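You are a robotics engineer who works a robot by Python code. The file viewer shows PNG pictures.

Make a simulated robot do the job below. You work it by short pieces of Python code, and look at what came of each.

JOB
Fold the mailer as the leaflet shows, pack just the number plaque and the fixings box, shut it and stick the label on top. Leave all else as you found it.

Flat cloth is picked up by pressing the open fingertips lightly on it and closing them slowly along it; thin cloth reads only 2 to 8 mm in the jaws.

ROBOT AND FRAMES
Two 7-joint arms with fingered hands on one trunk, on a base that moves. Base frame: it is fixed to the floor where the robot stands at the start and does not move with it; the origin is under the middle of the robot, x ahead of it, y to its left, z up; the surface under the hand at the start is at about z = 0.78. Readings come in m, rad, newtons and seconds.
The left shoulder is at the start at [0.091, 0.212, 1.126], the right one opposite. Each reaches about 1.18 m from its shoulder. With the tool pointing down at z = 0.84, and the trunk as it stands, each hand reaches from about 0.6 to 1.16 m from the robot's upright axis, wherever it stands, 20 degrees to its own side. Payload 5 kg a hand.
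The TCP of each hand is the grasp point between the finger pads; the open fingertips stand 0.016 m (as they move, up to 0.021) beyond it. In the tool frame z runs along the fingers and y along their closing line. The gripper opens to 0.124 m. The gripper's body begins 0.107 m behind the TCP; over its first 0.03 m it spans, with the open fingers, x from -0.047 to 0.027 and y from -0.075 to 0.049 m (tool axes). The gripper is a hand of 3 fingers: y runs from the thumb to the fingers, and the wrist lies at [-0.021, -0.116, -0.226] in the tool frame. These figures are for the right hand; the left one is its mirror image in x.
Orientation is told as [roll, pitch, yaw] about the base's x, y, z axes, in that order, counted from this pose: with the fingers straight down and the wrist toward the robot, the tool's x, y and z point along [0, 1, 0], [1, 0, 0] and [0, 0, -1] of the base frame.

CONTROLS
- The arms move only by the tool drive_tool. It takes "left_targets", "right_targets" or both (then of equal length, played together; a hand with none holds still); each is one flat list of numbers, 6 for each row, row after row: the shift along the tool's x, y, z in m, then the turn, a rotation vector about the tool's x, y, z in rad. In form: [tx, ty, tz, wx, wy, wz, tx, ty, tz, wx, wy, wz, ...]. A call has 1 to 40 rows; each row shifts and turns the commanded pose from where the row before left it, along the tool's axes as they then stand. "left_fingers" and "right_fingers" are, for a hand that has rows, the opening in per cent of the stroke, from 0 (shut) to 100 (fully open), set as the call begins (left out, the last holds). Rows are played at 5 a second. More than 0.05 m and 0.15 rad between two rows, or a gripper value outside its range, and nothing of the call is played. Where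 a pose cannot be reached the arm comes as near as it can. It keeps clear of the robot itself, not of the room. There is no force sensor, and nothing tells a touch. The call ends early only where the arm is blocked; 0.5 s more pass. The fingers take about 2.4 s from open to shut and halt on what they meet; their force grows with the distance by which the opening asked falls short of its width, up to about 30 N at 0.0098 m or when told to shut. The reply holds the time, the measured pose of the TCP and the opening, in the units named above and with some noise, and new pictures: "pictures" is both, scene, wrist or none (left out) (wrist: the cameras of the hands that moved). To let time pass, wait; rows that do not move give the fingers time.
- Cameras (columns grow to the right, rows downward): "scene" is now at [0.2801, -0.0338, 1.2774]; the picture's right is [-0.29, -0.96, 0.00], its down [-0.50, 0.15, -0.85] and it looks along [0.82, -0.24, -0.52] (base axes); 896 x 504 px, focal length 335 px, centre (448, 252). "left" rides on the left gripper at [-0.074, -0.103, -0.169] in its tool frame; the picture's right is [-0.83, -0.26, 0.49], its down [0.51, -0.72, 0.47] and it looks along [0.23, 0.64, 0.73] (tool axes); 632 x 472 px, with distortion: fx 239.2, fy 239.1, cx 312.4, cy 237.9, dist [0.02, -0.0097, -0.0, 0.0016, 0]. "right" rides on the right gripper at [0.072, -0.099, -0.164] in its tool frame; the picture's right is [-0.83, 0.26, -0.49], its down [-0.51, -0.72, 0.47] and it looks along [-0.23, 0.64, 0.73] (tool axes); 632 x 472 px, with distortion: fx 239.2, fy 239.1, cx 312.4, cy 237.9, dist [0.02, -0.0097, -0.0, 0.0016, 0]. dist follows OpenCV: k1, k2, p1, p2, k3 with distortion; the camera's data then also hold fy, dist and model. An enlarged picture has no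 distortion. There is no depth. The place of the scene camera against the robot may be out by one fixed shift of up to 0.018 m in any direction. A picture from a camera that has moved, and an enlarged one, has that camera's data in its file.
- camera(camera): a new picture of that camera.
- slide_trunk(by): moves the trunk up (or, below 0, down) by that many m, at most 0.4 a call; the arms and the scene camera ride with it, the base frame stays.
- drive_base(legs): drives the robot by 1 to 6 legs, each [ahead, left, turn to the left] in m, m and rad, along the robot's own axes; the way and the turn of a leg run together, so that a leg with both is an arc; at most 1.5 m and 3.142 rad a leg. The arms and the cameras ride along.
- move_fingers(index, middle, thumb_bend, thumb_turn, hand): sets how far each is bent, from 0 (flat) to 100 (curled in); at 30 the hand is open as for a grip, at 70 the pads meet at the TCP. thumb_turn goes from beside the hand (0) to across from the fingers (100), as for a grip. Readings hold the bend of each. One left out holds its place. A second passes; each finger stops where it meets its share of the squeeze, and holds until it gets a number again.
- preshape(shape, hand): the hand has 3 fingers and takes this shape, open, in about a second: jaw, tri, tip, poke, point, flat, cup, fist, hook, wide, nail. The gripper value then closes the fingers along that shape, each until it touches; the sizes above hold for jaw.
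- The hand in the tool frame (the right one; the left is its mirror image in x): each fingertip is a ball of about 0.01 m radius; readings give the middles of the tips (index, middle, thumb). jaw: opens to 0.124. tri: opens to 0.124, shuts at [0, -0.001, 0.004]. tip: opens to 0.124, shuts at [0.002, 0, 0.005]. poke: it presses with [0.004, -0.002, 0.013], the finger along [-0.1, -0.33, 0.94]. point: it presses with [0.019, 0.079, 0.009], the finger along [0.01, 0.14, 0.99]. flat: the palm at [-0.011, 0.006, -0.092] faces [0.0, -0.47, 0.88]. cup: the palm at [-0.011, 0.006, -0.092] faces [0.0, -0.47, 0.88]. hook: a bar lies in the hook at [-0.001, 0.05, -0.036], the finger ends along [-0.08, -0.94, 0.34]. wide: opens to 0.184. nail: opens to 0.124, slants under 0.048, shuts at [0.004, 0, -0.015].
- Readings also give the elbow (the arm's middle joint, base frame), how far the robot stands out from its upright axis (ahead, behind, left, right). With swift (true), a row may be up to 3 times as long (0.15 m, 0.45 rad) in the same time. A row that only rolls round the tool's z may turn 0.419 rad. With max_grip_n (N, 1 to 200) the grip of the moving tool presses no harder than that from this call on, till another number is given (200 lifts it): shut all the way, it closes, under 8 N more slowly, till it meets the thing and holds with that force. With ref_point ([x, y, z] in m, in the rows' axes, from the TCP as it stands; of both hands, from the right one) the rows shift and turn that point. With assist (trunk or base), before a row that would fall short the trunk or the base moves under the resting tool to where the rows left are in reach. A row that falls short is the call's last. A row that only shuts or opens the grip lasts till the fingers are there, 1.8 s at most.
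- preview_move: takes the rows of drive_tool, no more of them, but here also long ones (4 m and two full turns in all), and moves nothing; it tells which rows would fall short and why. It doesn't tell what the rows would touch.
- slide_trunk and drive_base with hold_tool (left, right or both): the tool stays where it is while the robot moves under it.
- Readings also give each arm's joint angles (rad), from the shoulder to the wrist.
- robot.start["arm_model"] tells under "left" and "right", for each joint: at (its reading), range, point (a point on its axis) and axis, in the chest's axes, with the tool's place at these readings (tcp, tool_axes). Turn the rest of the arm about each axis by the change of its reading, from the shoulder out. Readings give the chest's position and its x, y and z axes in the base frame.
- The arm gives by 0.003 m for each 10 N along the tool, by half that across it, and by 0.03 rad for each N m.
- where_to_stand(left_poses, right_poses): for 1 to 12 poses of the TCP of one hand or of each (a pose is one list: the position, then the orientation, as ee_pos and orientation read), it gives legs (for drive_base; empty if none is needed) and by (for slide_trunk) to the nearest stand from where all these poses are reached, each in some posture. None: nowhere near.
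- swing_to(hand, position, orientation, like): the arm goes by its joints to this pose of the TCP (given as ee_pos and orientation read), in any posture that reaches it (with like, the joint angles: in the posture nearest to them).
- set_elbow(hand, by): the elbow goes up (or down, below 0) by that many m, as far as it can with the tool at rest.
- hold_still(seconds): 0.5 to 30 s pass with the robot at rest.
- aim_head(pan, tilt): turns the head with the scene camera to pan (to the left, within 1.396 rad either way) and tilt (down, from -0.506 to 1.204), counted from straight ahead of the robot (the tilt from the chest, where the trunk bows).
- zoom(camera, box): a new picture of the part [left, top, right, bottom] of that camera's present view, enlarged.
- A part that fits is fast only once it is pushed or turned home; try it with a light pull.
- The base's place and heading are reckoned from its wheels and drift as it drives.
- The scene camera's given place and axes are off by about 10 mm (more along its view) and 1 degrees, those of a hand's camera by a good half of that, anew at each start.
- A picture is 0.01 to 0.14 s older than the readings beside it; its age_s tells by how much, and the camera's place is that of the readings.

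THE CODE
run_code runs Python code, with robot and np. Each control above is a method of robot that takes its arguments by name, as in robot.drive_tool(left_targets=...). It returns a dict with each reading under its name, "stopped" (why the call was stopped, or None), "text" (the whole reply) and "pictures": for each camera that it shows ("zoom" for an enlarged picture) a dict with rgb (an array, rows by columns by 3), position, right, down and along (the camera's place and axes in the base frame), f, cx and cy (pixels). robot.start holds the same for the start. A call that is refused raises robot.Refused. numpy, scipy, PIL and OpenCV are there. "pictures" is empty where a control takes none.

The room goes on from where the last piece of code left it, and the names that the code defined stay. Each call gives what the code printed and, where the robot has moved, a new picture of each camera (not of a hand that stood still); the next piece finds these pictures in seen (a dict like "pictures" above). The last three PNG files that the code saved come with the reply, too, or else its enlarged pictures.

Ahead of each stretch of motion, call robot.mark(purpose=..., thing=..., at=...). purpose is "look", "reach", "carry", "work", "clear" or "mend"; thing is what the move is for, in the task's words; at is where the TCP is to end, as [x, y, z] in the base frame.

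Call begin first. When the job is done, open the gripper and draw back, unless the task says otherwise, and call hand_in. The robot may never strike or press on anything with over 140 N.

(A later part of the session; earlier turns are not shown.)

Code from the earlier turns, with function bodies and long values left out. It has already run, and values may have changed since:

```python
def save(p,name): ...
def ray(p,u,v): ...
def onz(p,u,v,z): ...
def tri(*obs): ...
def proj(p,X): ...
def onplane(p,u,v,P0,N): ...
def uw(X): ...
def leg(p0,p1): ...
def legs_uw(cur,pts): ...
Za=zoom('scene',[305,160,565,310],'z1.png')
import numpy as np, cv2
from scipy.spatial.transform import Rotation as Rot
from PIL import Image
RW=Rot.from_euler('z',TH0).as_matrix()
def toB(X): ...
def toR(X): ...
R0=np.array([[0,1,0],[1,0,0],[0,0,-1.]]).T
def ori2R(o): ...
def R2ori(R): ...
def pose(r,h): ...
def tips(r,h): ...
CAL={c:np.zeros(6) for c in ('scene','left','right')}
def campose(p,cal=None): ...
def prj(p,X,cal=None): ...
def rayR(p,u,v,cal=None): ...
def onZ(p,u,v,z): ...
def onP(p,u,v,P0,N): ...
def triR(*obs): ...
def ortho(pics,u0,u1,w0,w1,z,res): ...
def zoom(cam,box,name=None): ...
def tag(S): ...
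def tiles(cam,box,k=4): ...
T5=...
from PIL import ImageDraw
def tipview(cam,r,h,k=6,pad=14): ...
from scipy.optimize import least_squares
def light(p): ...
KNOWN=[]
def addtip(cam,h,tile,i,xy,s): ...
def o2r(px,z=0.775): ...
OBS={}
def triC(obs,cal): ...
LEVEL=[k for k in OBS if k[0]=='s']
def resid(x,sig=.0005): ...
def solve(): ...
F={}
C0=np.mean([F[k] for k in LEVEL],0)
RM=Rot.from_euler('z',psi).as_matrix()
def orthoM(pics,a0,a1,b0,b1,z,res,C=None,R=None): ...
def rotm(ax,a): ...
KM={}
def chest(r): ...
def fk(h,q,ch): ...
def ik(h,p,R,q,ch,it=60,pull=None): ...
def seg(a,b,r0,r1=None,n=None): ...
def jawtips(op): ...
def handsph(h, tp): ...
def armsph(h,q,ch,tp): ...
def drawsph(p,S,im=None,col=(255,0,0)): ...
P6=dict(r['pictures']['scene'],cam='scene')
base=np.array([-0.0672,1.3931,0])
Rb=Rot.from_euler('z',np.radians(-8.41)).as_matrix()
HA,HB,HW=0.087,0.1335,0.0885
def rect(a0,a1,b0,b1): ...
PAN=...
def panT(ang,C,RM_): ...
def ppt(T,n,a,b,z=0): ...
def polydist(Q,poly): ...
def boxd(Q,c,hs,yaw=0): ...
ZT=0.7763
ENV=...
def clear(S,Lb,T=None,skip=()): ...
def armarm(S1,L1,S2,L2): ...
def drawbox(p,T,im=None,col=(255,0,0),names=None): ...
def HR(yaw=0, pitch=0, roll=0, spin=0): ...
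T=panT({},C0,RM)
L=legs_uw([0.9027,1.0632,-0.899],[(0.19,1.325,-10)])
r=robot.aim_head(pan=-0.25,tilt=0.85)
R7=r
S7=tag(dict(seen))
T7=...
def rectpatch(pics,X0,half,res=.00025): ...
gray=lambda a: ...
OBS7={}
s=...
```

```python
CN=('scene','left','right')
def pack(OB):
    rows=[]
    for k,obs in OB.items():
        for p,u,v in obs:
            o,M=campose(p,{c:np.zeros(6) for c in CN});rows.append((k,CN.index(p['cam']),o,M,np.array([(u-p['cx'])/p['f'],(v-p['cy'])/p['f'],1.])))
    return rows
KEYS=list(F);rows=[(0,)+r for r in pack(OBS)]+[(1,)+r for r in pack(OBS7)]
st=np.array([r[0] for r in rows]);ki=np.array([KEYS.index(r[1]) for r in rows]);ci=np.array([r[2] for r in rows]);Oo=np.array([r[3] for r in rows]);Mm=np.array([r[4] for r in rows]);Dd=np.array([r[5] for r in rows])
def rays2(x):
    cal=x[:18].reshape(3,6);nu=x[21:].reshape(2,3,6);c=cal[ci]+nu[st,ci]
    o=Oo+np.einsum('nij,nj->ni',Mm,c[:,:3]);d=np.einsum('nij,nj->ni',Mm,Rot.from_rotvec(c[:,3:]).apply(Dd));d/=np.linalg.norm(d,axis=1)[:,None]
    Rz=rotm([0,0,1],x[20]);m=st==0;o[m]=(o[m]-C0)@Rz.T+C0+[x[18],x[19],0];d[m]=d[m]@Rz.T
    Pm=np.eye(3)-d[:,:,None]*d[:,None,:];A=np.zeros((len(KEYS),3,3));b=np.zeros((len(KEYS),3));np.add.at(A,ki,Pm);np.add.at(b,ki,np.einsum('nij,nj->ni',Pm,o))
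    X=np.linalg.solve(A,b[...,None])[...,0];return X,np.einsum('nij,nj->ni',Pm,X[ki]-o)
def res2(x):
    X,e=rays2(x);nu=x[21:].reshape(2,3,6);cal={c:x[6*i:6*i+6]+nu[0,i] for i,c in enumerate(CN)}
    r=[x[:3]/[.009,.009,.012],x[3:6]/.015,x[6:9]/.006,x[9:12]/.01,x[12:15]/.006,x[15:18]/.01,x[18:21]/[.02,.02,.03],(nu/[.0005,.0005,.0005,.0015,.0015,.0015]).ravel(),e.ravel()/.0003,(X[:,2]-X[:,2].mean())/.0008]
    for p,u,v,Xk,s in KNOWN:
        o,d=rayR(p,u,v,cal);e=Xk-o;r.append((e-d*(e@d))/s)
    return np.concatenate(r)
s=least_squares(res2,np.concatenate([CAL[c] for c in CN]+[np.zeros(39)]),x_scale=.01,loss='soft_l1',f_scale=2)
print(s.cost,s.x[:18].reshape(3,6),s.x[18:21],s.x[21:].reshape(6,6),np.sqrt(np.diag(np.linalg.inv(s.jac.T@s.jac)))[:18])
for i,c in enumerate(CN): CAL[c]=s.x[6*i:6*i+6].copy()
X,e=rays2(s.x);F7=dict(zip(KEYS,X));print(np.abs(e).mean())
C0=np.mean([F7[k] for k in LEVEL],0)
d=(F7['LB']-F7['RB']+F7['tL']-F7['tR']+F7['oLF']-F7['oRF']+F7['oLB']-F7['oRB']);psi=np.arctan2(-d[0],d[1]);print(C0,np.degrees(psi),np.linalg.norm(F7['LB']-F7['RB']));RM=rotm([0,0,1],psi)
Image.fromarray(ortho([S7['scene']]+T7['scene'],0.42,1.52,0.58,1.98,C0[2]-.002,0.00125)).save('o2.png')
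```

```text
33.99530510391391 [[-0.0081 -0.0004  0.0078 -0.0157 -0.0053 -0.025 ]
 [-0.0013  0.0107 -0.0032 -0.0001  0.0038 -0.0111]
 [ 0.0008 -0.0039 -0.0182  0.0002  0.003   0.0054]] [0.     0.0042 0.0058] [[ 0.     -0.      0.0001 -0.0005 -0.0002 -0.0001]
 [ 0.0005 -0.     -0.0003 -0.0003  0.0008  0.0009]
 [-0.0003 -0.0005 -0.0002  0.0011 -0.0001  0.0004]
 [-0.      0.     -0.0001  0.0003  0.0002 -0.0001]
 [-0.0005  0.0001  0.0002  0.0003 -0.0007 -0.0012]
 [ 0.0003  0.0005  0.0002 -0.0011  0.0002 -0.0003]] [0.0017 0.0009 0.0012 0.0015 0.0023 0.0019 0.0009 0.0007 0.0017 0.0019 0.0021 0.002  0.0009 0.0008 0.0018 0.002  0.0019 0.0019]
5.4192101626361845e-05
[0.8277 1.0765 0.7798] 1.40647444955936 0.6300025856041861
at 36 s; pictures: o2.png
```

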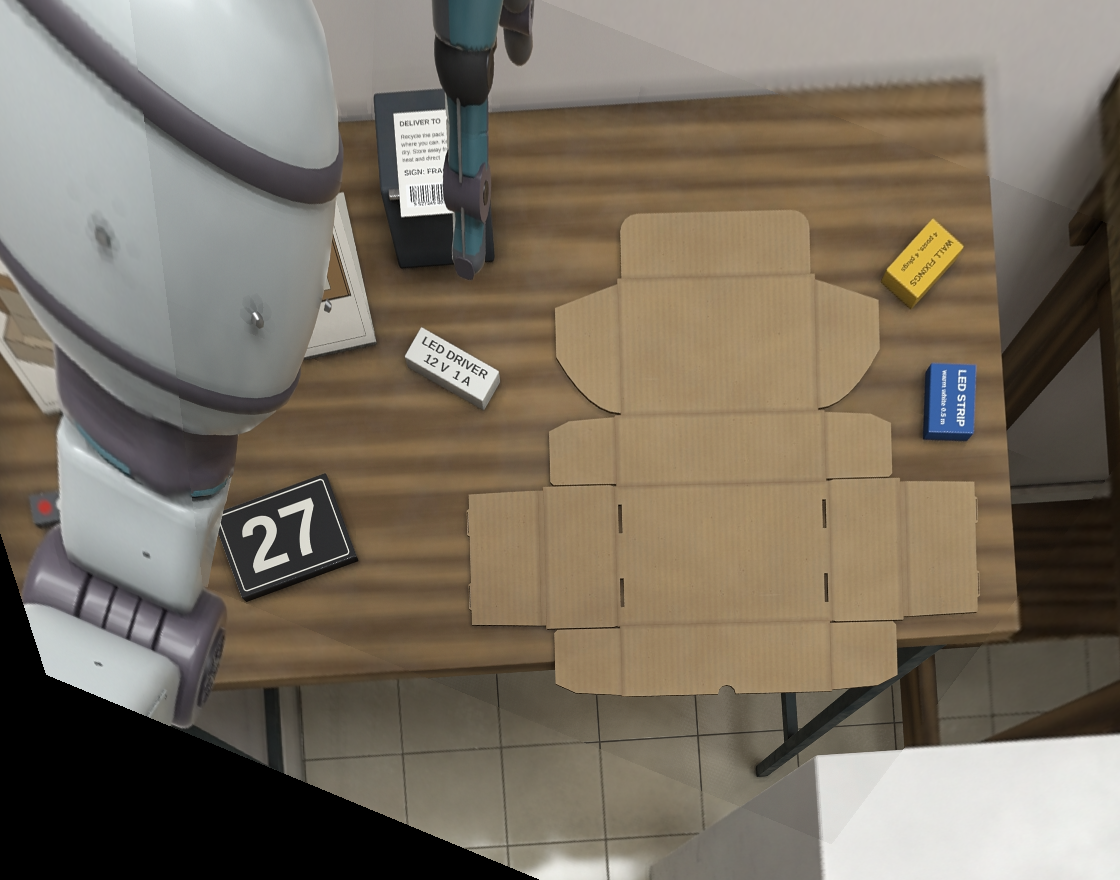

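```python
open('mot.py','w').write('''
from scipy.interpolate import PchipInterpolator
from scipy.spatial.transform import Slerp, RotationSpline
HS=lambda h,az,t,sp=0: HR(az+90,0,-(90-t),sp) if h=='left' else HR(az-90,0,90-t,sp)
def rv(A,B): return Rot.from_matrix(A.T@B).as_rotvec()
def glide(wps,v=.04,w=.11,n=None,ease=True):
    P=np.array([p for p,R in wps]);Rs=[R for p,R in wps]
    d=np.array([max(np.linalg.norm(P[i+1]-P[i])/v,np.linalg.norm(rv(Rs[i],Rs[i+1]))/w,1e-3) for i in range(len(P)-1)]);t=np.r_[0,np.cumsum(d)]
    f=PchipInterpolator(t,P);sl=Slerp(t,Rot.from_matrix(np.array(Rs)))
    N=n or int(np.ceil(t[-1]+(2 if ease else 0)))
    while True:
        k=np.arange(N)+.5;sp=np.minimum(1,np.minimum(k,N-k)/2.2) if ease else np.ones(N)
        s=np.clip(np.cumsum(sp)/sp.sum()*t[-1],0,t[-1]);out=[(f(x),sl(x).as_matrix()) for x in s]
        al=[wps[0]]+out
        if all(np.linalg.norm(a[0]-b[0])<.049 and np.linalg.norm(rv(a[1],b[1]))<.147 for a,b in zip(al,al[1:])): return out
        N+=1
def rows_of(c,path):
    out=[]
    for p,R in path:
        out+=[float(x) for x in np.r_[c[1].T@(p-c[0]),rv(c[1],R)]];c=(p,R)
    return out
def mirror(h,t):
    t=np.array(t,float).copy()
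    if h=='left': t[...,0]*=-1
    return t
def pad(L,R):
    n=max(len(L or []),len(R or []));f=lambda P:(list(P)+[P[-1]]*(n-len(P))) if P else None
    return f(L),f(R),n
def sim(L=None,R=None,Ts=None,opL=None,opR=None,skip=(),thr=.015,r=None,quiet=False,q0=None):
    r=r or ST['r'];L,R,n=pad(L,R);ch=chest(r);q=dict(q0) if q0 else {h:np.array(r[h+'_joint angles']) for h in ('left','right')}
    worst={};info={h:[0,9,0] for h in q}
    for i in range(n):
        SS={}
        for h,P,op in (('left',L,opL),('right',R,opR)):
            if P:
                qn,e=ik(h,*P[i],q[h],ch);lim=KM[h]['lim'];m=np.minimum(qn-lim[:,0],lim[:,1]-qn)
                info[h]=[max(info[h][0],e),min(info[h][1],m.min()),max(info[h][2],np.abs(qn-q[h]).max())];q[h]=qn
            o=op[min(i,len(op)-1)] if isinstance(op,list) else op
            tp=mirror(h,r[h+'_fingertips']) if o is None else (jawtips(o) if np.isscalar(o) else o)
            SS[h]=armsph(h,q[h],ch,tp)
            T=Ts[min(i,len(Ts)-1)] if isinstance(Ts,list) else Ts
            for k,d in clear(*SS[h],T,skip).items():
                k=(h[0].upper(),)+k
                if k not in worst or d<worst[k][0]: worst[k]=(d,i)
        d,a,b=armarm(*SS['left'],*SS['right']);k=('LR',a,b)
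        if k not in worst or d<worst[k][0]: worst[k]=(d,i)
    if not quiet:
        for h,P in (('left',L),('right',R)):
            if P: print(h,'rows',n,'ik err %.4f limit margin %.2f max step %.2f'%tuple(info[h]),'q',np.round(q[h],2),'elbow',np.round(fk(h,q[h],ch)[2][3],2))
        print('; '.join('%s %.0f@%d'%('/'.join(map(str,k)),d*1000,i) for k,(d,i) in sorted(worst.items(),key=lambda x:x[1][0]) if d<thr))
    return q
def preview(L=None,R=None):
    L,R,n=pad(L,R);kw={}
    for h,P in (('left',L),('right',R)):
        if P:
            k=max(1,int(np.ceil(n/40)));kw[h+'_targets']=rows_of(CMD[h],P[k-1::k])
    print('preview:',robot.preview_move(**kw)['text'].split('left fingertips')[0].split('right fingertips')[0].strip())
def report(r,hs=('left','right')):
    for h in hs:
        p,R=pose(r,h);print(h,'pos',np.round(p,4),'err mm',np.round((p-CMD[h][0])*1000,1),'rot',np.round(np.degrees(rv(CMD[h][1],R)),1),'w',r[h+'_gripper_width'],'bend',r[h+'_bend'],'elbow',np.round(toR(r[h+'_elbow']),2),'q',np.round(r[h+'_joint angles'],2))
        print('   tips tool',np.round(np.array(r[h+'_fingertips'])*1000,1).tolist())
def go(L=None,R=None,fL=None,fR=None,quiet=False,**kw):
    L,R,n=pad(L,R)
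    for i in range(0,n,40):
        a=dict(kw)
        for h,P,f in (('left',L,fL),('right',R,fR)):
            if P:
                a[h+'_targets']=rows_of(CMD[h],P[i:i+40])
                if f is not None and i==0: a[h+'_fingers']=f
        r=robot.drive_tool(**a);ST['r']=r
        for h,P in (('left',L),('right',R)):
            if P: CMD[h]=P[i:i+40][-1]
        extra=[l for l in r['text'].split('\\n') if not l.startswith(('clock','left_','right_','trunk travel','robot x','stands out','chest','head pan'))]
        if r['stopped'] or extra: print('STOPPED' if r['stopped'] else 'note',r['stopped'],extra)
        if r['stopped']:
            report(r);raise RuntimeError('stopped')
    if not quiet: report(r)
    return r
def mark(purpose,thing,p): robot.mark(purpose=purpose,thing=thing,at=[round(float(x),3) for x in toB(p)])
def M(a,b,z): return C0+RM@np.array([a,b,z])
def at(X,R,off): return (np.array(X)-R@np.array(off),R)
''')
exec(open('mot.py').read())
ST={'r':R7};CMD={h:pose(R7,h) for h in ('left','right')}
ZT=C0[2]-.0017
ENV['table']=([1.062,1.36,ZT-.016],[.358,.63,.016],3.2);ENV['sign']=([-0.022,0.855,.47],[.56,.158,.47],3.3)
T0=panT({},C0,RM)
RH=HR(-5,-15,0);tipsR=jawtips(0)
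pR=at(M(.135,-.05,.010),RH,[-.004,.0105,.005])
PR=glide([CMD['right'],(pR[0]+[-.02,-.01,.12],RH),(pR[0]+[0,0,.008],RH)])
RL=HS('left',-50,0);OP=65;offL=mirror('left',jawtips(OP))[0]
pL=at(M(-.150,.10,-.022),RL,offL)
PL=glide([CMD['left'],(pL[0]+[.03,.10,.22],HR(5,0,-30)),(pL[0]+[-.065,.03,.06],HR(32,0,-78)),(pL[0]+[-.05,.02,0],RL),pL])
sim(PL,PR,T0,OP,0,thr=.04);preview(PL,PR)
```

```text
left rows 21 ik err 0.0002 limit margin 0.03 max step 0.32 q [-0.24 -0.37 -0.19  1.63 -0.18  0.41  1.32] elbow [0.03 1.39 0.93]
right rows 21 ik err 0.1024 limit margin 0.06 max step 0.13 q [-1.05  2.51  0.7   1.62  1.2  -0.49  1.22] elbow [0.53 0.79 1.4 ]
L/fing/efL 8@20; L/fing/front 8@20; L/tip/front 10@20; L/tip/efL 19@18; L/tip/table 29@20; L/fing/table 32@20
preview: left hand would fall short: row 17, 18, 19 (row 17: joint 7 at its end (1 is at the shoulder); short by 0.008 m and 0.035 rad; another posture of the arm reaches the last pose; with assist the robot looks for a place from which the rows are in reach)
right hand would fall short: row 10, 11, 12, 13 (row 10: joint 1, 2 at its end (1 is at the shoulder); short by 0.016 m and 0.0 rad; another posture of the arm reaches the last pose; with assist the robot looks for a place from which the rows are in reach)
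at 36 s; pictures: scene
```

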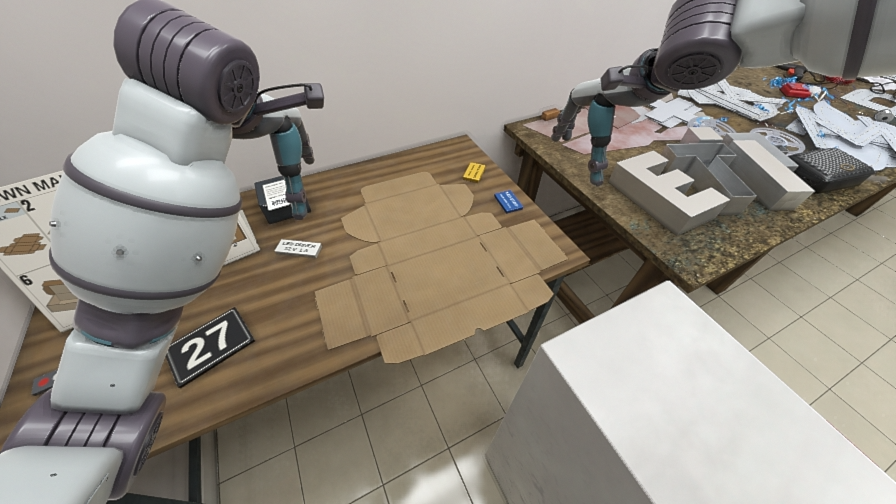

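```python
def sols(h,p,R,ch=None,n=150,seed=0):
    ch=ch or chest(ST['r']);rng=np.random.default_rng(seed);lim=KM[h]['lim'];out=[]
    for i in range(n):
        q,e=ik(h,p,R,rng.uniform(lim[:,0],lim[:,1]),ch,it=40)
        if e<5e-4 and all(np.abs(q-o).max()>.3 for o in out): out.append(q)
    return sorted(out,key=lambda q:fk(h,q,ch)[2][3][2])
def showsols(h,p,R):
    ch=chest(ST['r']);lim=KM[h]['lim']
    for q in sols(h,p,R):
        S,Lb=armsph(h,q,ch,jawtips(0));c=clear(S,Lb)
        print(np.round(q,2),'elbow',np.round(fk(h,q,ch)[2][3],2),'lim %.2f'%np.minimum(q-lim[:,0],lim[:,1]-q).min(),'sign %.3f'%min(d for k,d in c.items() if k[1]=='sign'))
print(chest(R7));showsols('right',*pR)
```

```text
(array([0.1997, 1.3246, 1.3374]), array([[ 0.9444,  0.1652,  0.2844],
       [-0.1582,  0.9863, -0.0477],
       [-0.2884,  0.    ,  0.9575]]))
[ 0.87 -0.04 -0.    1.29 -0.01 -1.49 -0.06] elbow [0.47 1.08 0.95] lim 0.36 sign -0.028
[ 0.92  0.22 -0.38  1.29  0.32 -1.44  0.22] elbow [0.47 0.97 0.97] lim 0.57 sign -0.040
[ 0.93 -0.32  0.42  1.29 -0.37 -1.43 -0.37] elbow [0.5  1.2  0.98] lim 0.08 sign 0.091
[ 1.06  0.43 -0.77  1.3  -2.53  1.32 -2.68] elbow [0.48 0.89 1.03] lim 0.32 sign 0.017
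[ 1.15  0.5  -0.97  1.29  0.73 -1.25  0.56] elbow [0.49 0.86 1.06] lim 0.76 sign 0.053
[ 1.24  0.54 -1.14  1.29 -2.32  1.18 -2.51] elbow [0.5  0.84 1.09] lim 0.49 sign 0.084
[ 1.33  0.57 -1.3   1.29  0.91 -1.11  0.69] elbow [0.51 0.83 1.13] lim 0.89 sign 0.116
[ 1.57  0.58 -1.71  1.29  1.1  -0.93  0.83] elbow [0.54 0.82 1.2 ] lim 0.86 sign 0.192
[ 1.68  0.56 -1.91  1.29 -1.94  0.84 -2.26] elbow [0.55 0.82 1.24] lim 0.66 sign 0.215
[ 1.79  0.51 -2.11  1.29  1.31 -0.73  0.93] elbow [0.57 0.84 1.28] lim 0.45 sign 0.235
[ 1.92  0.42 -2.38  1.29 -1.67  0.57 -2.16] elbow [0.6  0.87 1.33] lim 0.19 sign 0.262
[ 1.99  0.33 -2.57  1.29  1.62 -0.45  0.98] elbow [0.61 0.9  1.36] lim 0.00 sign 0.277
at 36 s; pictures: none, as the robot has not moved
```

```python
ch=chest(R7)
pRa=(pR[0]+[-.02,-.01,.13],RH)
qa,e=ik('right',*pRa,[1.5,.58,-1.5,1.4,1.0,-1.0,.77],ch);print(qa,e,fk('right',qa,ch)[2][3])
q0=np.array(R7['right_joint angles'])
for t in np.linspace(0,1,9):
    q=q0+(qa-q0)*t;x,R,P,A=fk('right',q,ch);print(np.round(x,2),np.round(P[3],2))
RL=HR(-15,45,0);OP=65;offL=jawtips(OP)[2]
pL=at(M(-.158,.10,-.034),RL,offL)
PL=glide([CMD['left'],(pL[0]+[-.02,.06,.20],HR(-15,20,0)),(pL[0]+[-.125,.04,.07],HR(-15,38,0)),(pL[0]+[-.05,.012,.002],RL),pL])
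PR=glide([pRa,(pR[0]+[0,0,.008],RH)])
qq=sim(PL,PR,T0,OP,0,thr=.04,q0={'left':np.array(R7['left_joint angles']),'right':qa});preview(PL)
def liftpose(be,r=.245):
    z=-.034+0*be
    return at(M(HA-r*np.cos(np.radians(be))-.02*np.sin(np.radians(be)),.10,r*np.sin(np.radians(be))-.02*np.cos(np.radians(be))),RL,offL)
def Ttilt(be,front=0):
    Rt=rotm([0,1,0],np.radians(be));p=np.array([HA,0,0]);return panT({'back':be,'front':front},C0+RM@(p-Rt@p),RM@Rt)
bes=np.linspace(0,55,15)
sim([liftpose(b) for b in bes],[pR],[Ttilt(b) for b in bes],OP,0,thr=.04,q0=qq);
```

```text
[ 1.5857  0.6983 -1.481   1.5034  1.0928 -1.1875  0.7942] 9.95759515948707e-05 [0.5075 0.7742 1.2281]
[0.77 0.84 1.11] [0.29 0.69 1.53]
[0.73 0.72 1.11] [0.2  0.66 1.49]
[0.69 0.65 1.07] [0.15 0.64 1.42]
[0.68 0.63 1.  ] [0.14 0.64 1.33]
[0.7  0.68 0.93] [0.17 0.64 1.25]
[0.76 0.75 0.89] [0.23 0.66 1.19]
[0.82 0.85 0.87] [0.32 0.68 1.17]
[0.88 0.95 0.89] [0.42 0.72 1.18]
[0.94 1.02 0.93] [0.51 0.77 1.23]
left rows 17 ik err 0.0002 limit margin 0.06 max step 0.20 q [ 0.48  0.42 -1.2   1.91 -1.08 -1.12  1.49] elbow [0.38 1.68 0.89]
right rows 17 ik err 0.0001 limit margin 0.83 max step 0.05 q [ 1.47  0.59 -1.52  1.31  1.02 -1.03  0.77] elbow [0.52 0.82 1.17]
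L/thumb/front 2@16; R/tip/back 8@5; R/tip/table 10@5; L/thumb/efL 13@16; R/fing/back 14@5; R/fing/table 16@5; L/tip/front 22@16; R/thumb/back 23@5; R/thumb/table 25@5; L/tip/base 26@16; L/tip/table 28@15; R/tip/base 28@5; R/fing/lid 29@5; R/thumb/base 33@5; R/tip/lid 33@5; L/tip/efL 33@14; L/fing/front 33@15; L/fing/base 34@16; L/fing/table 35@15
preview: every row is in reach
left rows 15 ik err 0.0000 limit margin 0.31 max step 0.04 q [ 0.72  0.41 -1.02  2.2  -0.63 -1.27  1.07] elbow [0.48 1.66 0.93]
right rows 15 ik err 0.0001 limit margin 0.99 max step 0.01 q [ 1.46  0.59 -1.53  1.29  1.02 -1.02  0.77] elbow [0.53 0.82 1.17]
L/thumb/front -8@0; R/tip/back 0@9; R/tip/table 2@0; R/fing/back 6@9; R/fing/table 8@0; L/tip/front 8@1; L/thumb/efL 10@0; R/fore/front 15@14; R/thumb/back 15@9; R/fore/efR 16@14; R/thumb/table 17@0; R/fing/lid 23@1; R/tip/base 23@0; L/tip/efL 25@1; R/thumb/base 26@14; R/tip/lid 30@1; L/tip/table 37@0; L/tip/base 40@0
at 36 s; pictures: scene
```

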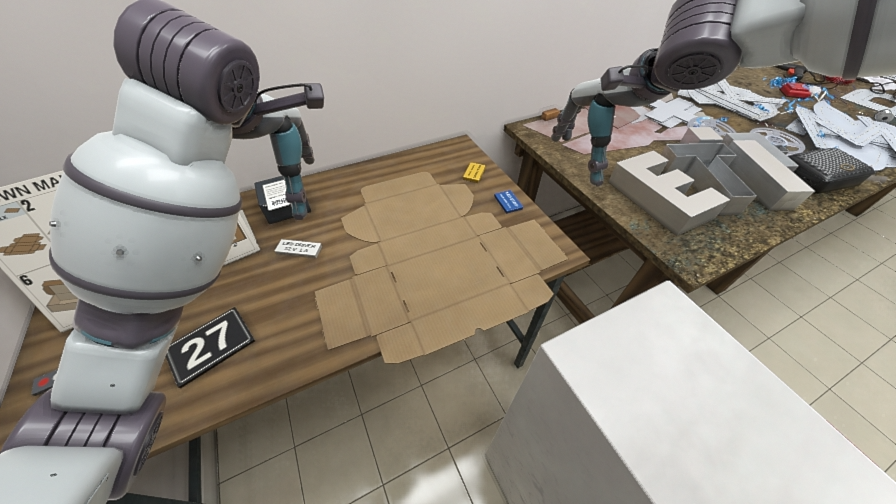

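```python
pRa=(pR[0]+[-.04,-.04,.20],RH)
qa,e=ik('right',*pRa,[1.5,.7,-1.4,1.6,1.0,-1.2,.8],ch);print(qa,e,fk('right',qa,ch)[2][3])
def swing(h,P,q):
    r=robot.swing_to(hand=h,position=[float(x) for x in toB(P[0])],orientation=[float(x) for x in R2ori(RW@P[1])],like=[float(x) for x in q]);ST['r']=r;CMD[h]=P
    print(r['stopped'],r['text'].split('head pan')[1]);report(r);return r
mark('reach','mailer back wall',pR[0])
r=swing('right',pRa,qa)
```

```text
[ 1.5901  0.7771 -1.3543  1.5925  1.1212 -1.3091  0.7438] 9.886379644698205e-05 [0.4816 0.7479 1.2405]
None , tilt: [-0.251, 0.848]
left pos [0.8731 1.3254 1.1085] err mm [ 0.1 -0.1  0.1] rot [0. 0. 0.] w 0.1235 bend [30.0, 30.0, 30.0, 97.0] elbow [0.6  1.63 1.01] q [ 1.02  0.36 -0.46  2.06  0.38 -1.95  0.61]
   tips tool [[-8.1, 70.7, 4.1], [16.6, 71.1, 5.1], [-0.3, -72.1, 2.1]]
right pos [0.9154 0.9948 0.9982] err mm [-0.   0.2  0.9] rot [ 0.  -0.1 -0.1] w 0.1237 bend [30.0, 30.0, 30.0, 97.0] elbow [0.48 0.75 1.24] q [ 1.58  0.77 -1.34  1.59  1.11 -1.32  0.74]
   tips tool [[8.7, 70.9, 4.1], [-15.3, 71.8, 4.9], [0.9, -72.3, 2.6]]
at 43 s; pictures: scene, right
```

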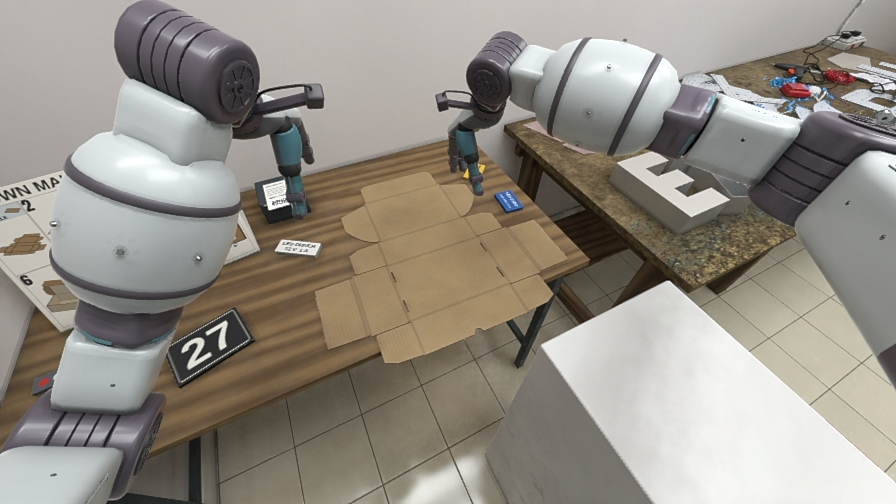

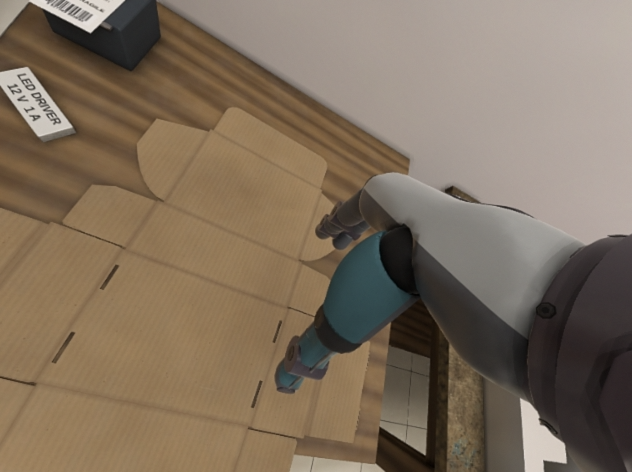

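```python
S8=tag(dict(seen));T8=tiles('right',[0,90,400,472],2.5)
pL=at(M(-.160,.10,-.040),RL,offL)
PL=glide([CMD['left'],(pL[0]+[-.02,.06,.21],HR(-15,20,0)),(pL[0]+[-.125,.04,.08],HR(-15,38,0)),(pL[0]+[-.05,.012,.002],RL),pL])
PR=glide([CMD['right'],(pR[0]+[-.005,-.005,.06],RH),(pR[0]+[0,0,.006],RH)],n=len(PL))
sim(PL,PR,T0,OP,0,thr=.02);preview(PL,PR)
mark('reach','mailer front wall',pL[0])
r=go(PL,PR,fL=OP,fR=0)
```

```text
left rows 17 ik err 0.0002 limit margin 0.06 max step 0.20 q [ 0.48  0.43 -1.21  1.9  -1.09 -1.13  1.51] elbow [0.38 1.68 0.89]
right rows 17 ik err 0.0002 limit margin 0.69 max step 0.02 q [ 1.4   0.58 -1.42  1.3   0.97 -1.07  0.73] elbow [0.52 0.82 1.15]
R/tip/back 6@16; L/thumb/front 7@16; R/tip/table 8@16; R/fing/back 12@16; R/fing/table 14@16; L/thumb/efL 16@16; L/tip/front 20@15; L/tip/base 20@16
preview: every row is in reach
note None ["left joints allow a turn about the tool's z of: [5.585, -1.571]", "right joints allow a turn about the tool's z of: [1.92, -1.571]"]
left pos [0.6982 1.163  0.7791] err mm [ 0.4 -0.8  1.4] rot [-0.1  0.1  0. ] w 0.0823 bend [44.0, 44.0, 43.0, 99.0] elbow [0.38 1.68 0.89] q [ 0.48  0.42 -1.2   1.9  -1.09 -1.12  1.51]
   tips tool [[-8.1, 49.8, 5.2], [14.5, 49.5, 5.6], [0.1, -51.1, 4.0]]
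right pos [0.9557 1.0326 0.8025] err mm [ 0.3 -1.9 -0.8] rot [-0.   0.  -0.1] w 0.0167 bend [67.0, 66.0, 63.0, 100.0] elbow [0.52 0.82 1.15] q [ 1.4   0.58 -1.4   1.3   0.96 -1.08  0.73]
   tips tool [[8.4, 14.0, 5.8], [-14.2, 15.5, 5.6], [0.5, -22.6, 4.2]]
at 47 s; pictures: scene, right, left, 124_zoom.png, 125_zoom.png, 126_zoom.png
```

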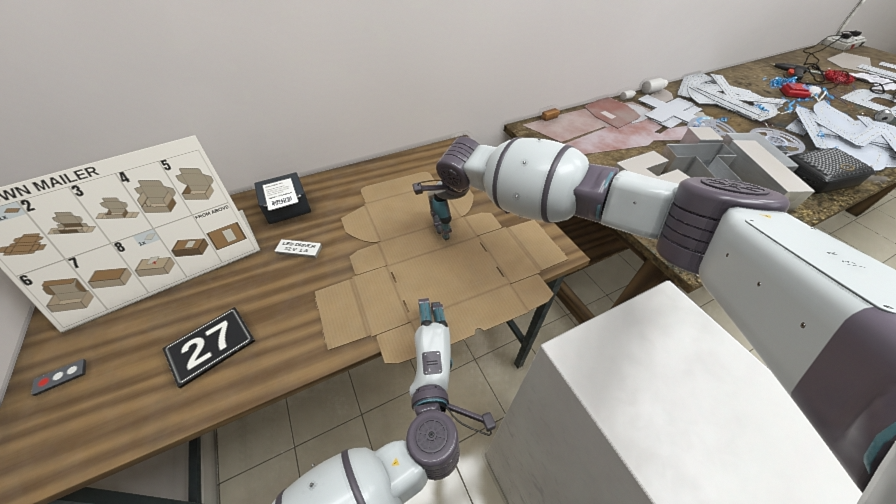

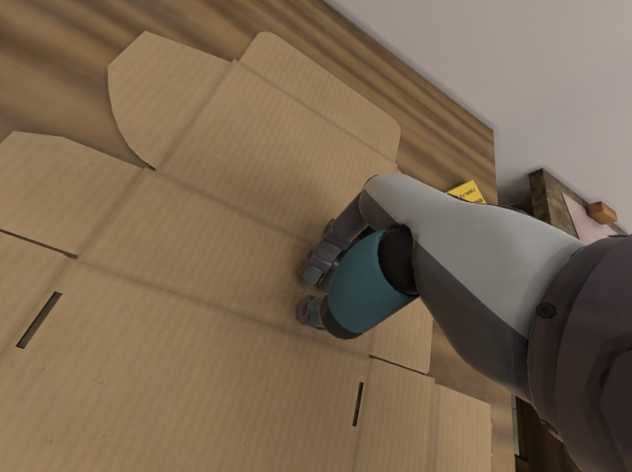

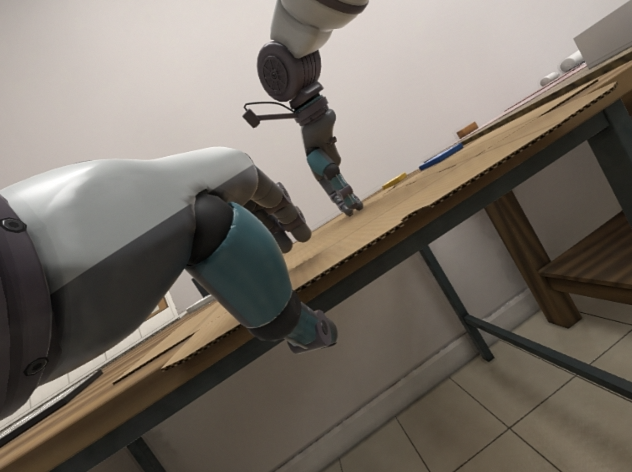

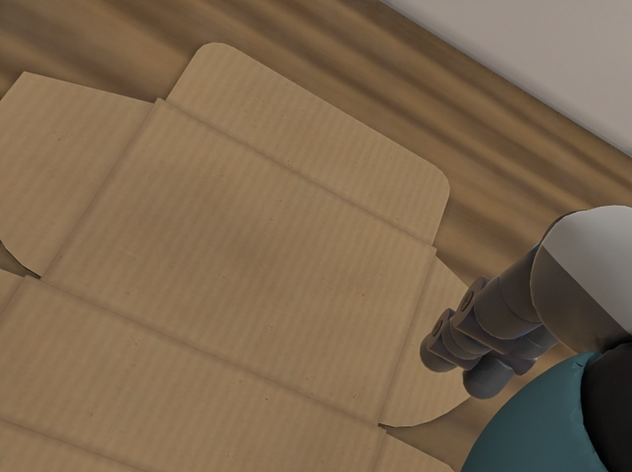

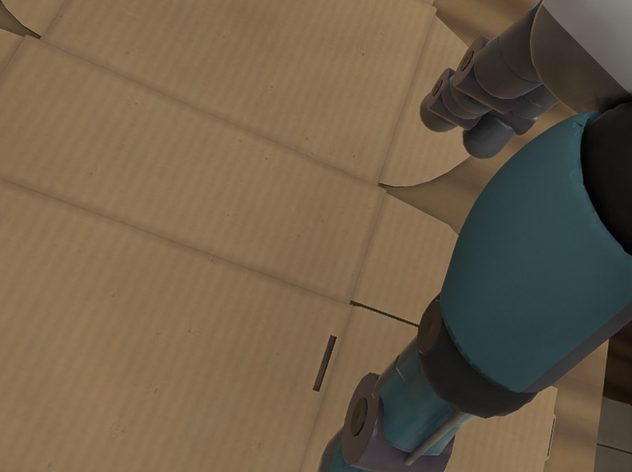

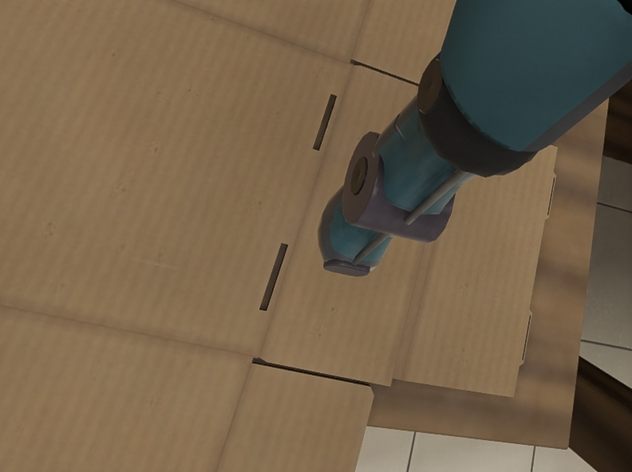

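```python
S9=tag(dict(seen))
c=robot.camera(camera='left');print(c['text'])
z=zoom('left',[300,150,400,225]);drawsph(z,np.c_[tips(ST['r'],'right'),[.01]*3],drawbox(z,T0,col=(0,255,0))).save('z1.png')
z=zoom('right',[270,230,400,345]);drawsph(z,np.c_[tips(ST['r'],'right'),[.01]*3],drawbox(z,T0,col=(0,255,0))).save('z2.png')
z=zoom('left',[220,200,420,380]);drawsph(z,np.c_[tips(ST['r'],'left'),[.01]*3],drawbox(z,T0,col=(0,255,0))).save('z3.png')
print(tips(ST['r'],'right'))
```

```text
taken
[[0.9684 1.04   0.7933]
 [0.968  1.0173 0.7931]
 [0.9329 1.0351 0.8043]]
at 47 s; pictures: z1.png, z2.png, z3.png
```

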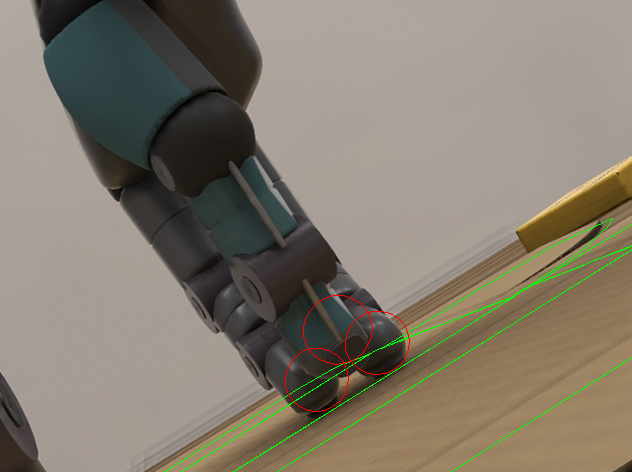

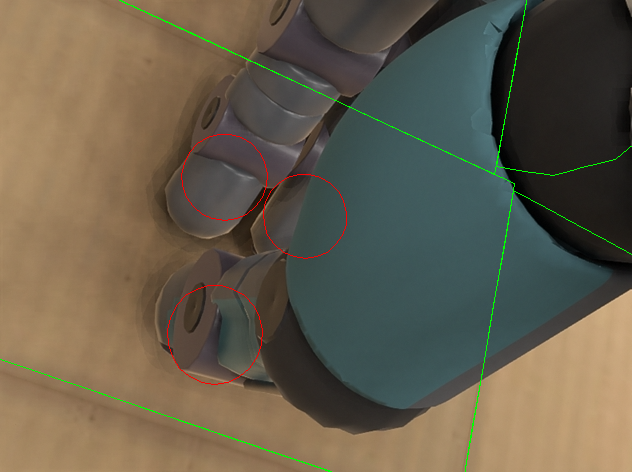

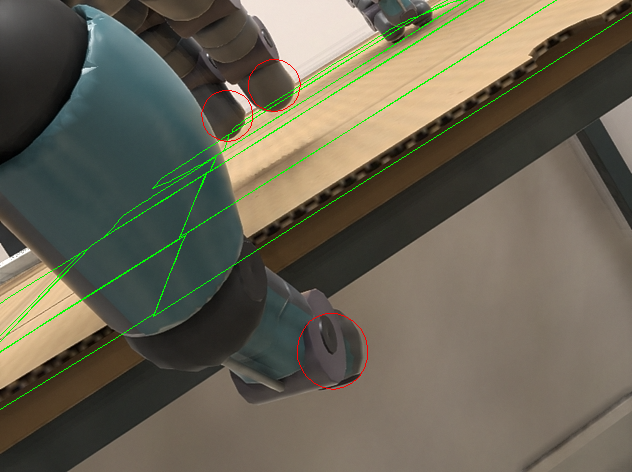

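```python
s=open('mot.py').read().replace("'chest','head pan'))","'chest','head pan','left joints allow','right joints allow'))");open('mot.py','w').write(s);exec(s)
mark('work','mailer back wall',pR[0])
r=go(R=[(pR[0]+[0,0,.002],RH),(pR[0]+[0,0,-.001],RH)]);print(tips(r,'right'))
```

```text
left pos [0.6982 1.163  0.7794] err mm [ 0.4 -0.8  1.7] rot [-0.1  0.1  0. ] w 0.0823 bend [44.0, 44.0, 43.0, 99.0] elbow [0.37 1.68 0.9 ] q [ 0.48  0.42 -1.21  1.89 -1.09 -1.12  1.51]
   tips tool [[-8.1, 49.8, 5.2], [14.5, 49.5, 5.6], [0.1, -51.1, 4.0]]
right pos [0.9564 1.0337 0.7992] err mm [ 1.  -0.9  2.9] rot [-0.3  0.  -0.1] w 0.0001 bend [71.0, 72.0, 72.0, 100.0] elbow [0.52 0.82 1.15] q [ 1.4   0.58 -1.42  1.29  0.97 -1.06  0.73]
   tips tool [[8.9, 3.3, 4.2], [-15.1, 1.2, 1.9], [-0.8, -5.5, 1.8]]
[[0.9593 1.0424 0.7943]
 [0.9558 1.0186 0.797 ]
 [0.9506 1.0334 0.7989]]
at 48 s; pictures: scene, right
```

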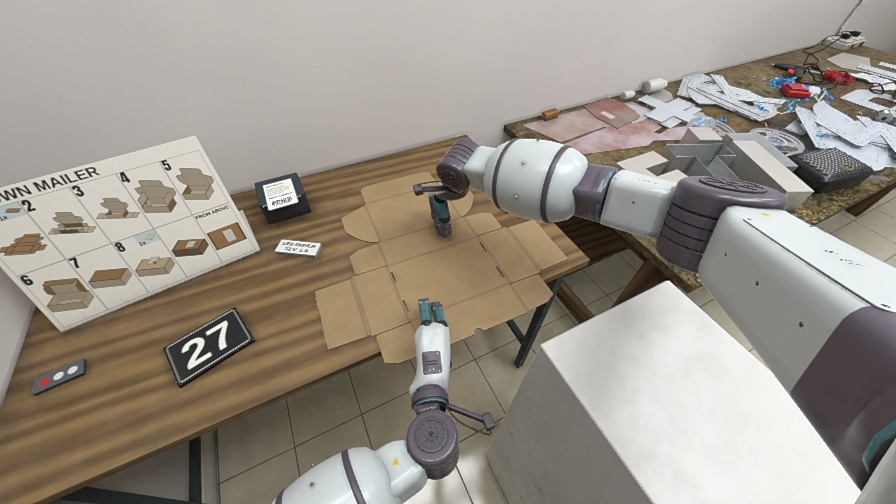

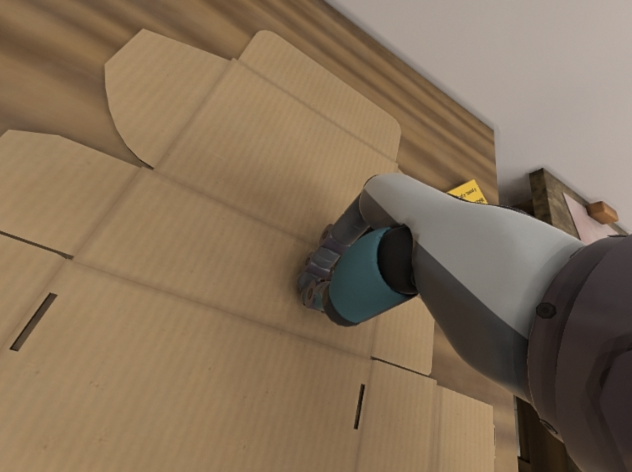

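```python
def liftpose(be):
    f=min(1,be/48);off=.04-.026*f;r=.247-.012*f;c,s=np.cos(np.radians(be)),np.sin(np.radians(be))
    return at(M(HA-r*c-off*s,.10,r*s-off*c),RL,offL)
PL=glide([CMD['left']]+[liftpose(b) for b in (8,16,24,32)],v=.018)
mark('work','mailer back crease',PL[-1][0])
r=go(PL)
```

```text
left pos [0.7297 1.1663 0.9258] err mm [-0.4  1.7  0.6] rot [-0.1  0.1  0. ] w 0.0826 bend [44.0, 44.0, 43.0, 99.0] elbow [0.42 1.68 0.91] q [ 0.6   0.44 -1.13  2.15 -0.84 -1.23  1.22]
   tips tool [[-8.1, 49.8, 5.2], [14.5, 49.5, 5.6], [0.1, -51.1, 4.0]]
right pos [0.9567 1.0335 0.7993] err mm [ 1.2 -1.   3. ] rot [-0.3  0.2 -0.1] w 0.0001 bend [71.0, 72.0, 72.0, 100.0] elbow [0.52 0.82 1.15] q [ 1.4   0.58 -1.42  1.29  0.97 -1.06  0.74]
   tips tool [[8.9, 3.3, 4.2], [-16.1, 0.6, 2.0], [-0.8, -5.5, 1.8]]
at 51 s; pictures: scene, left
```

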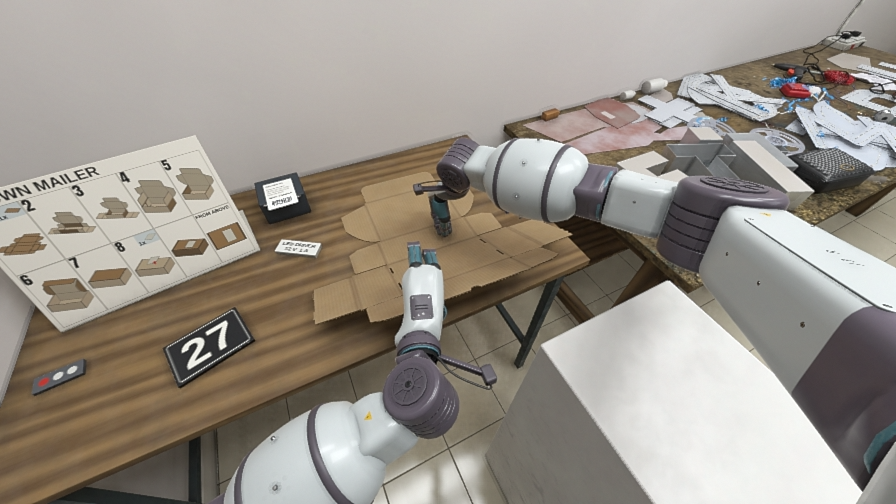

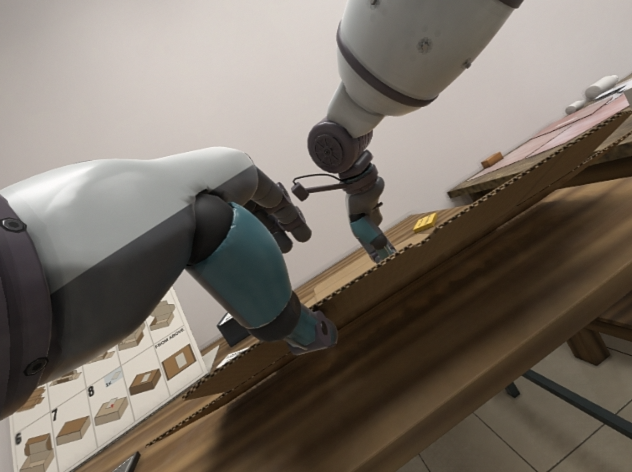

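```python
za=zoom('scene',[295,160,595,330]);zb=zoom('right',[0,0,632,472]);zc=zoom('left',[100,60,632,460])
T=Ttilt(28,12)
drawbox(za,T,col=(0,255,0)).save('z1.png');drawbox(zb,T,col=(0,255,0)).save('z2.png');drawbox(zc,T,col=(0,255,0)).save('z3.png')
```

```text
at 51 s; pictures: z1.png, z2.png, z3.png
```

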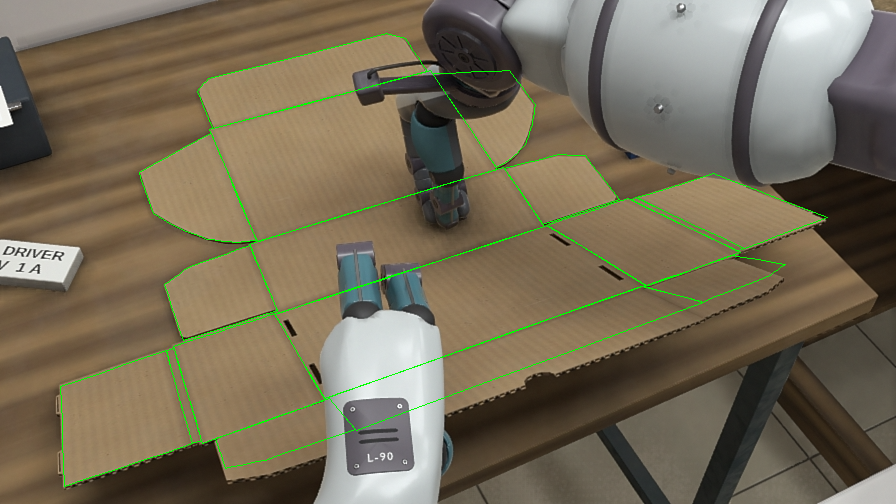

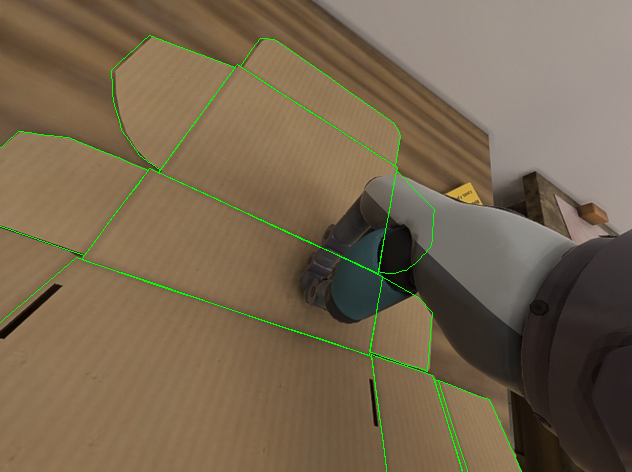

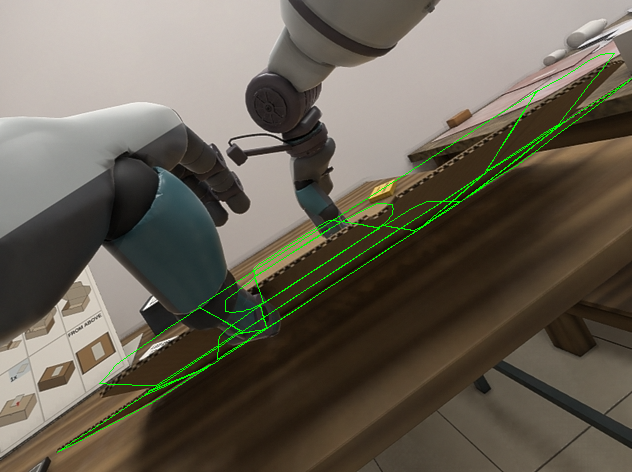

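```python
PL=glide([CMD['left']]+[liftpose(b) for b in (40,47,53)],v=.018)
r=go(PL,quiet=True);Sp=zoom('scene',[295,130,595,300])
drawbox(Sp,Ttilt(49,8),col=(0,255,0)).save('z1.png')
p53=CMD['left'][0]
PL=glide([CMD['left'],liftpose(42),(liftpose(30)[0]+[-.025,.02,0],RL),(liftpose(30)[0]+[-.10,.09,.0],RL)],v=.025)
mark('clear','mailer front wall',PL[-1][0])
r=go(PL)
za=zoom('scene',[295,160,595,330]);drawbox(za,Ttilt(25,0),col=(0,255,0)).save('z2.png')
```

```text
left pos [0.6239 1.2543 0.9187] err mm [-1.7 -0.2  1.8] rot [-0.1 -0.1  0.1] w 0.0832 bend [44.0, 44.0, 43.0, 99.0] elbow [0.35 1.77 0.93] q [ 0.4   0.63 -1.19  2.37 -1.02 -1.27  1.29]
   tips tool [[-8.1, 49.8, 5.2], [14.5, 49.5, 5.6], [0.1, -51.1, 4.0]]
right pos [0.9564 1.0354 0.7995] err mm [1.  0.9 3.2] rot [-0.2  0.  -0.1] w 0.0001 bend [71.0, 72.0, 72.0, 100.0] elbow [0.52 0.82 1.15] q [ 1.4   0.58 -1.42  1.29  0.97 -1.06  0.73]
   tips tool [[8.9, 3.3, 4.2], [-16.1, 0.6, 2.0], [-0.8, -5.5, 1.8]]
at 55 s; pictures: scene, left, z1.png, z2.png
```

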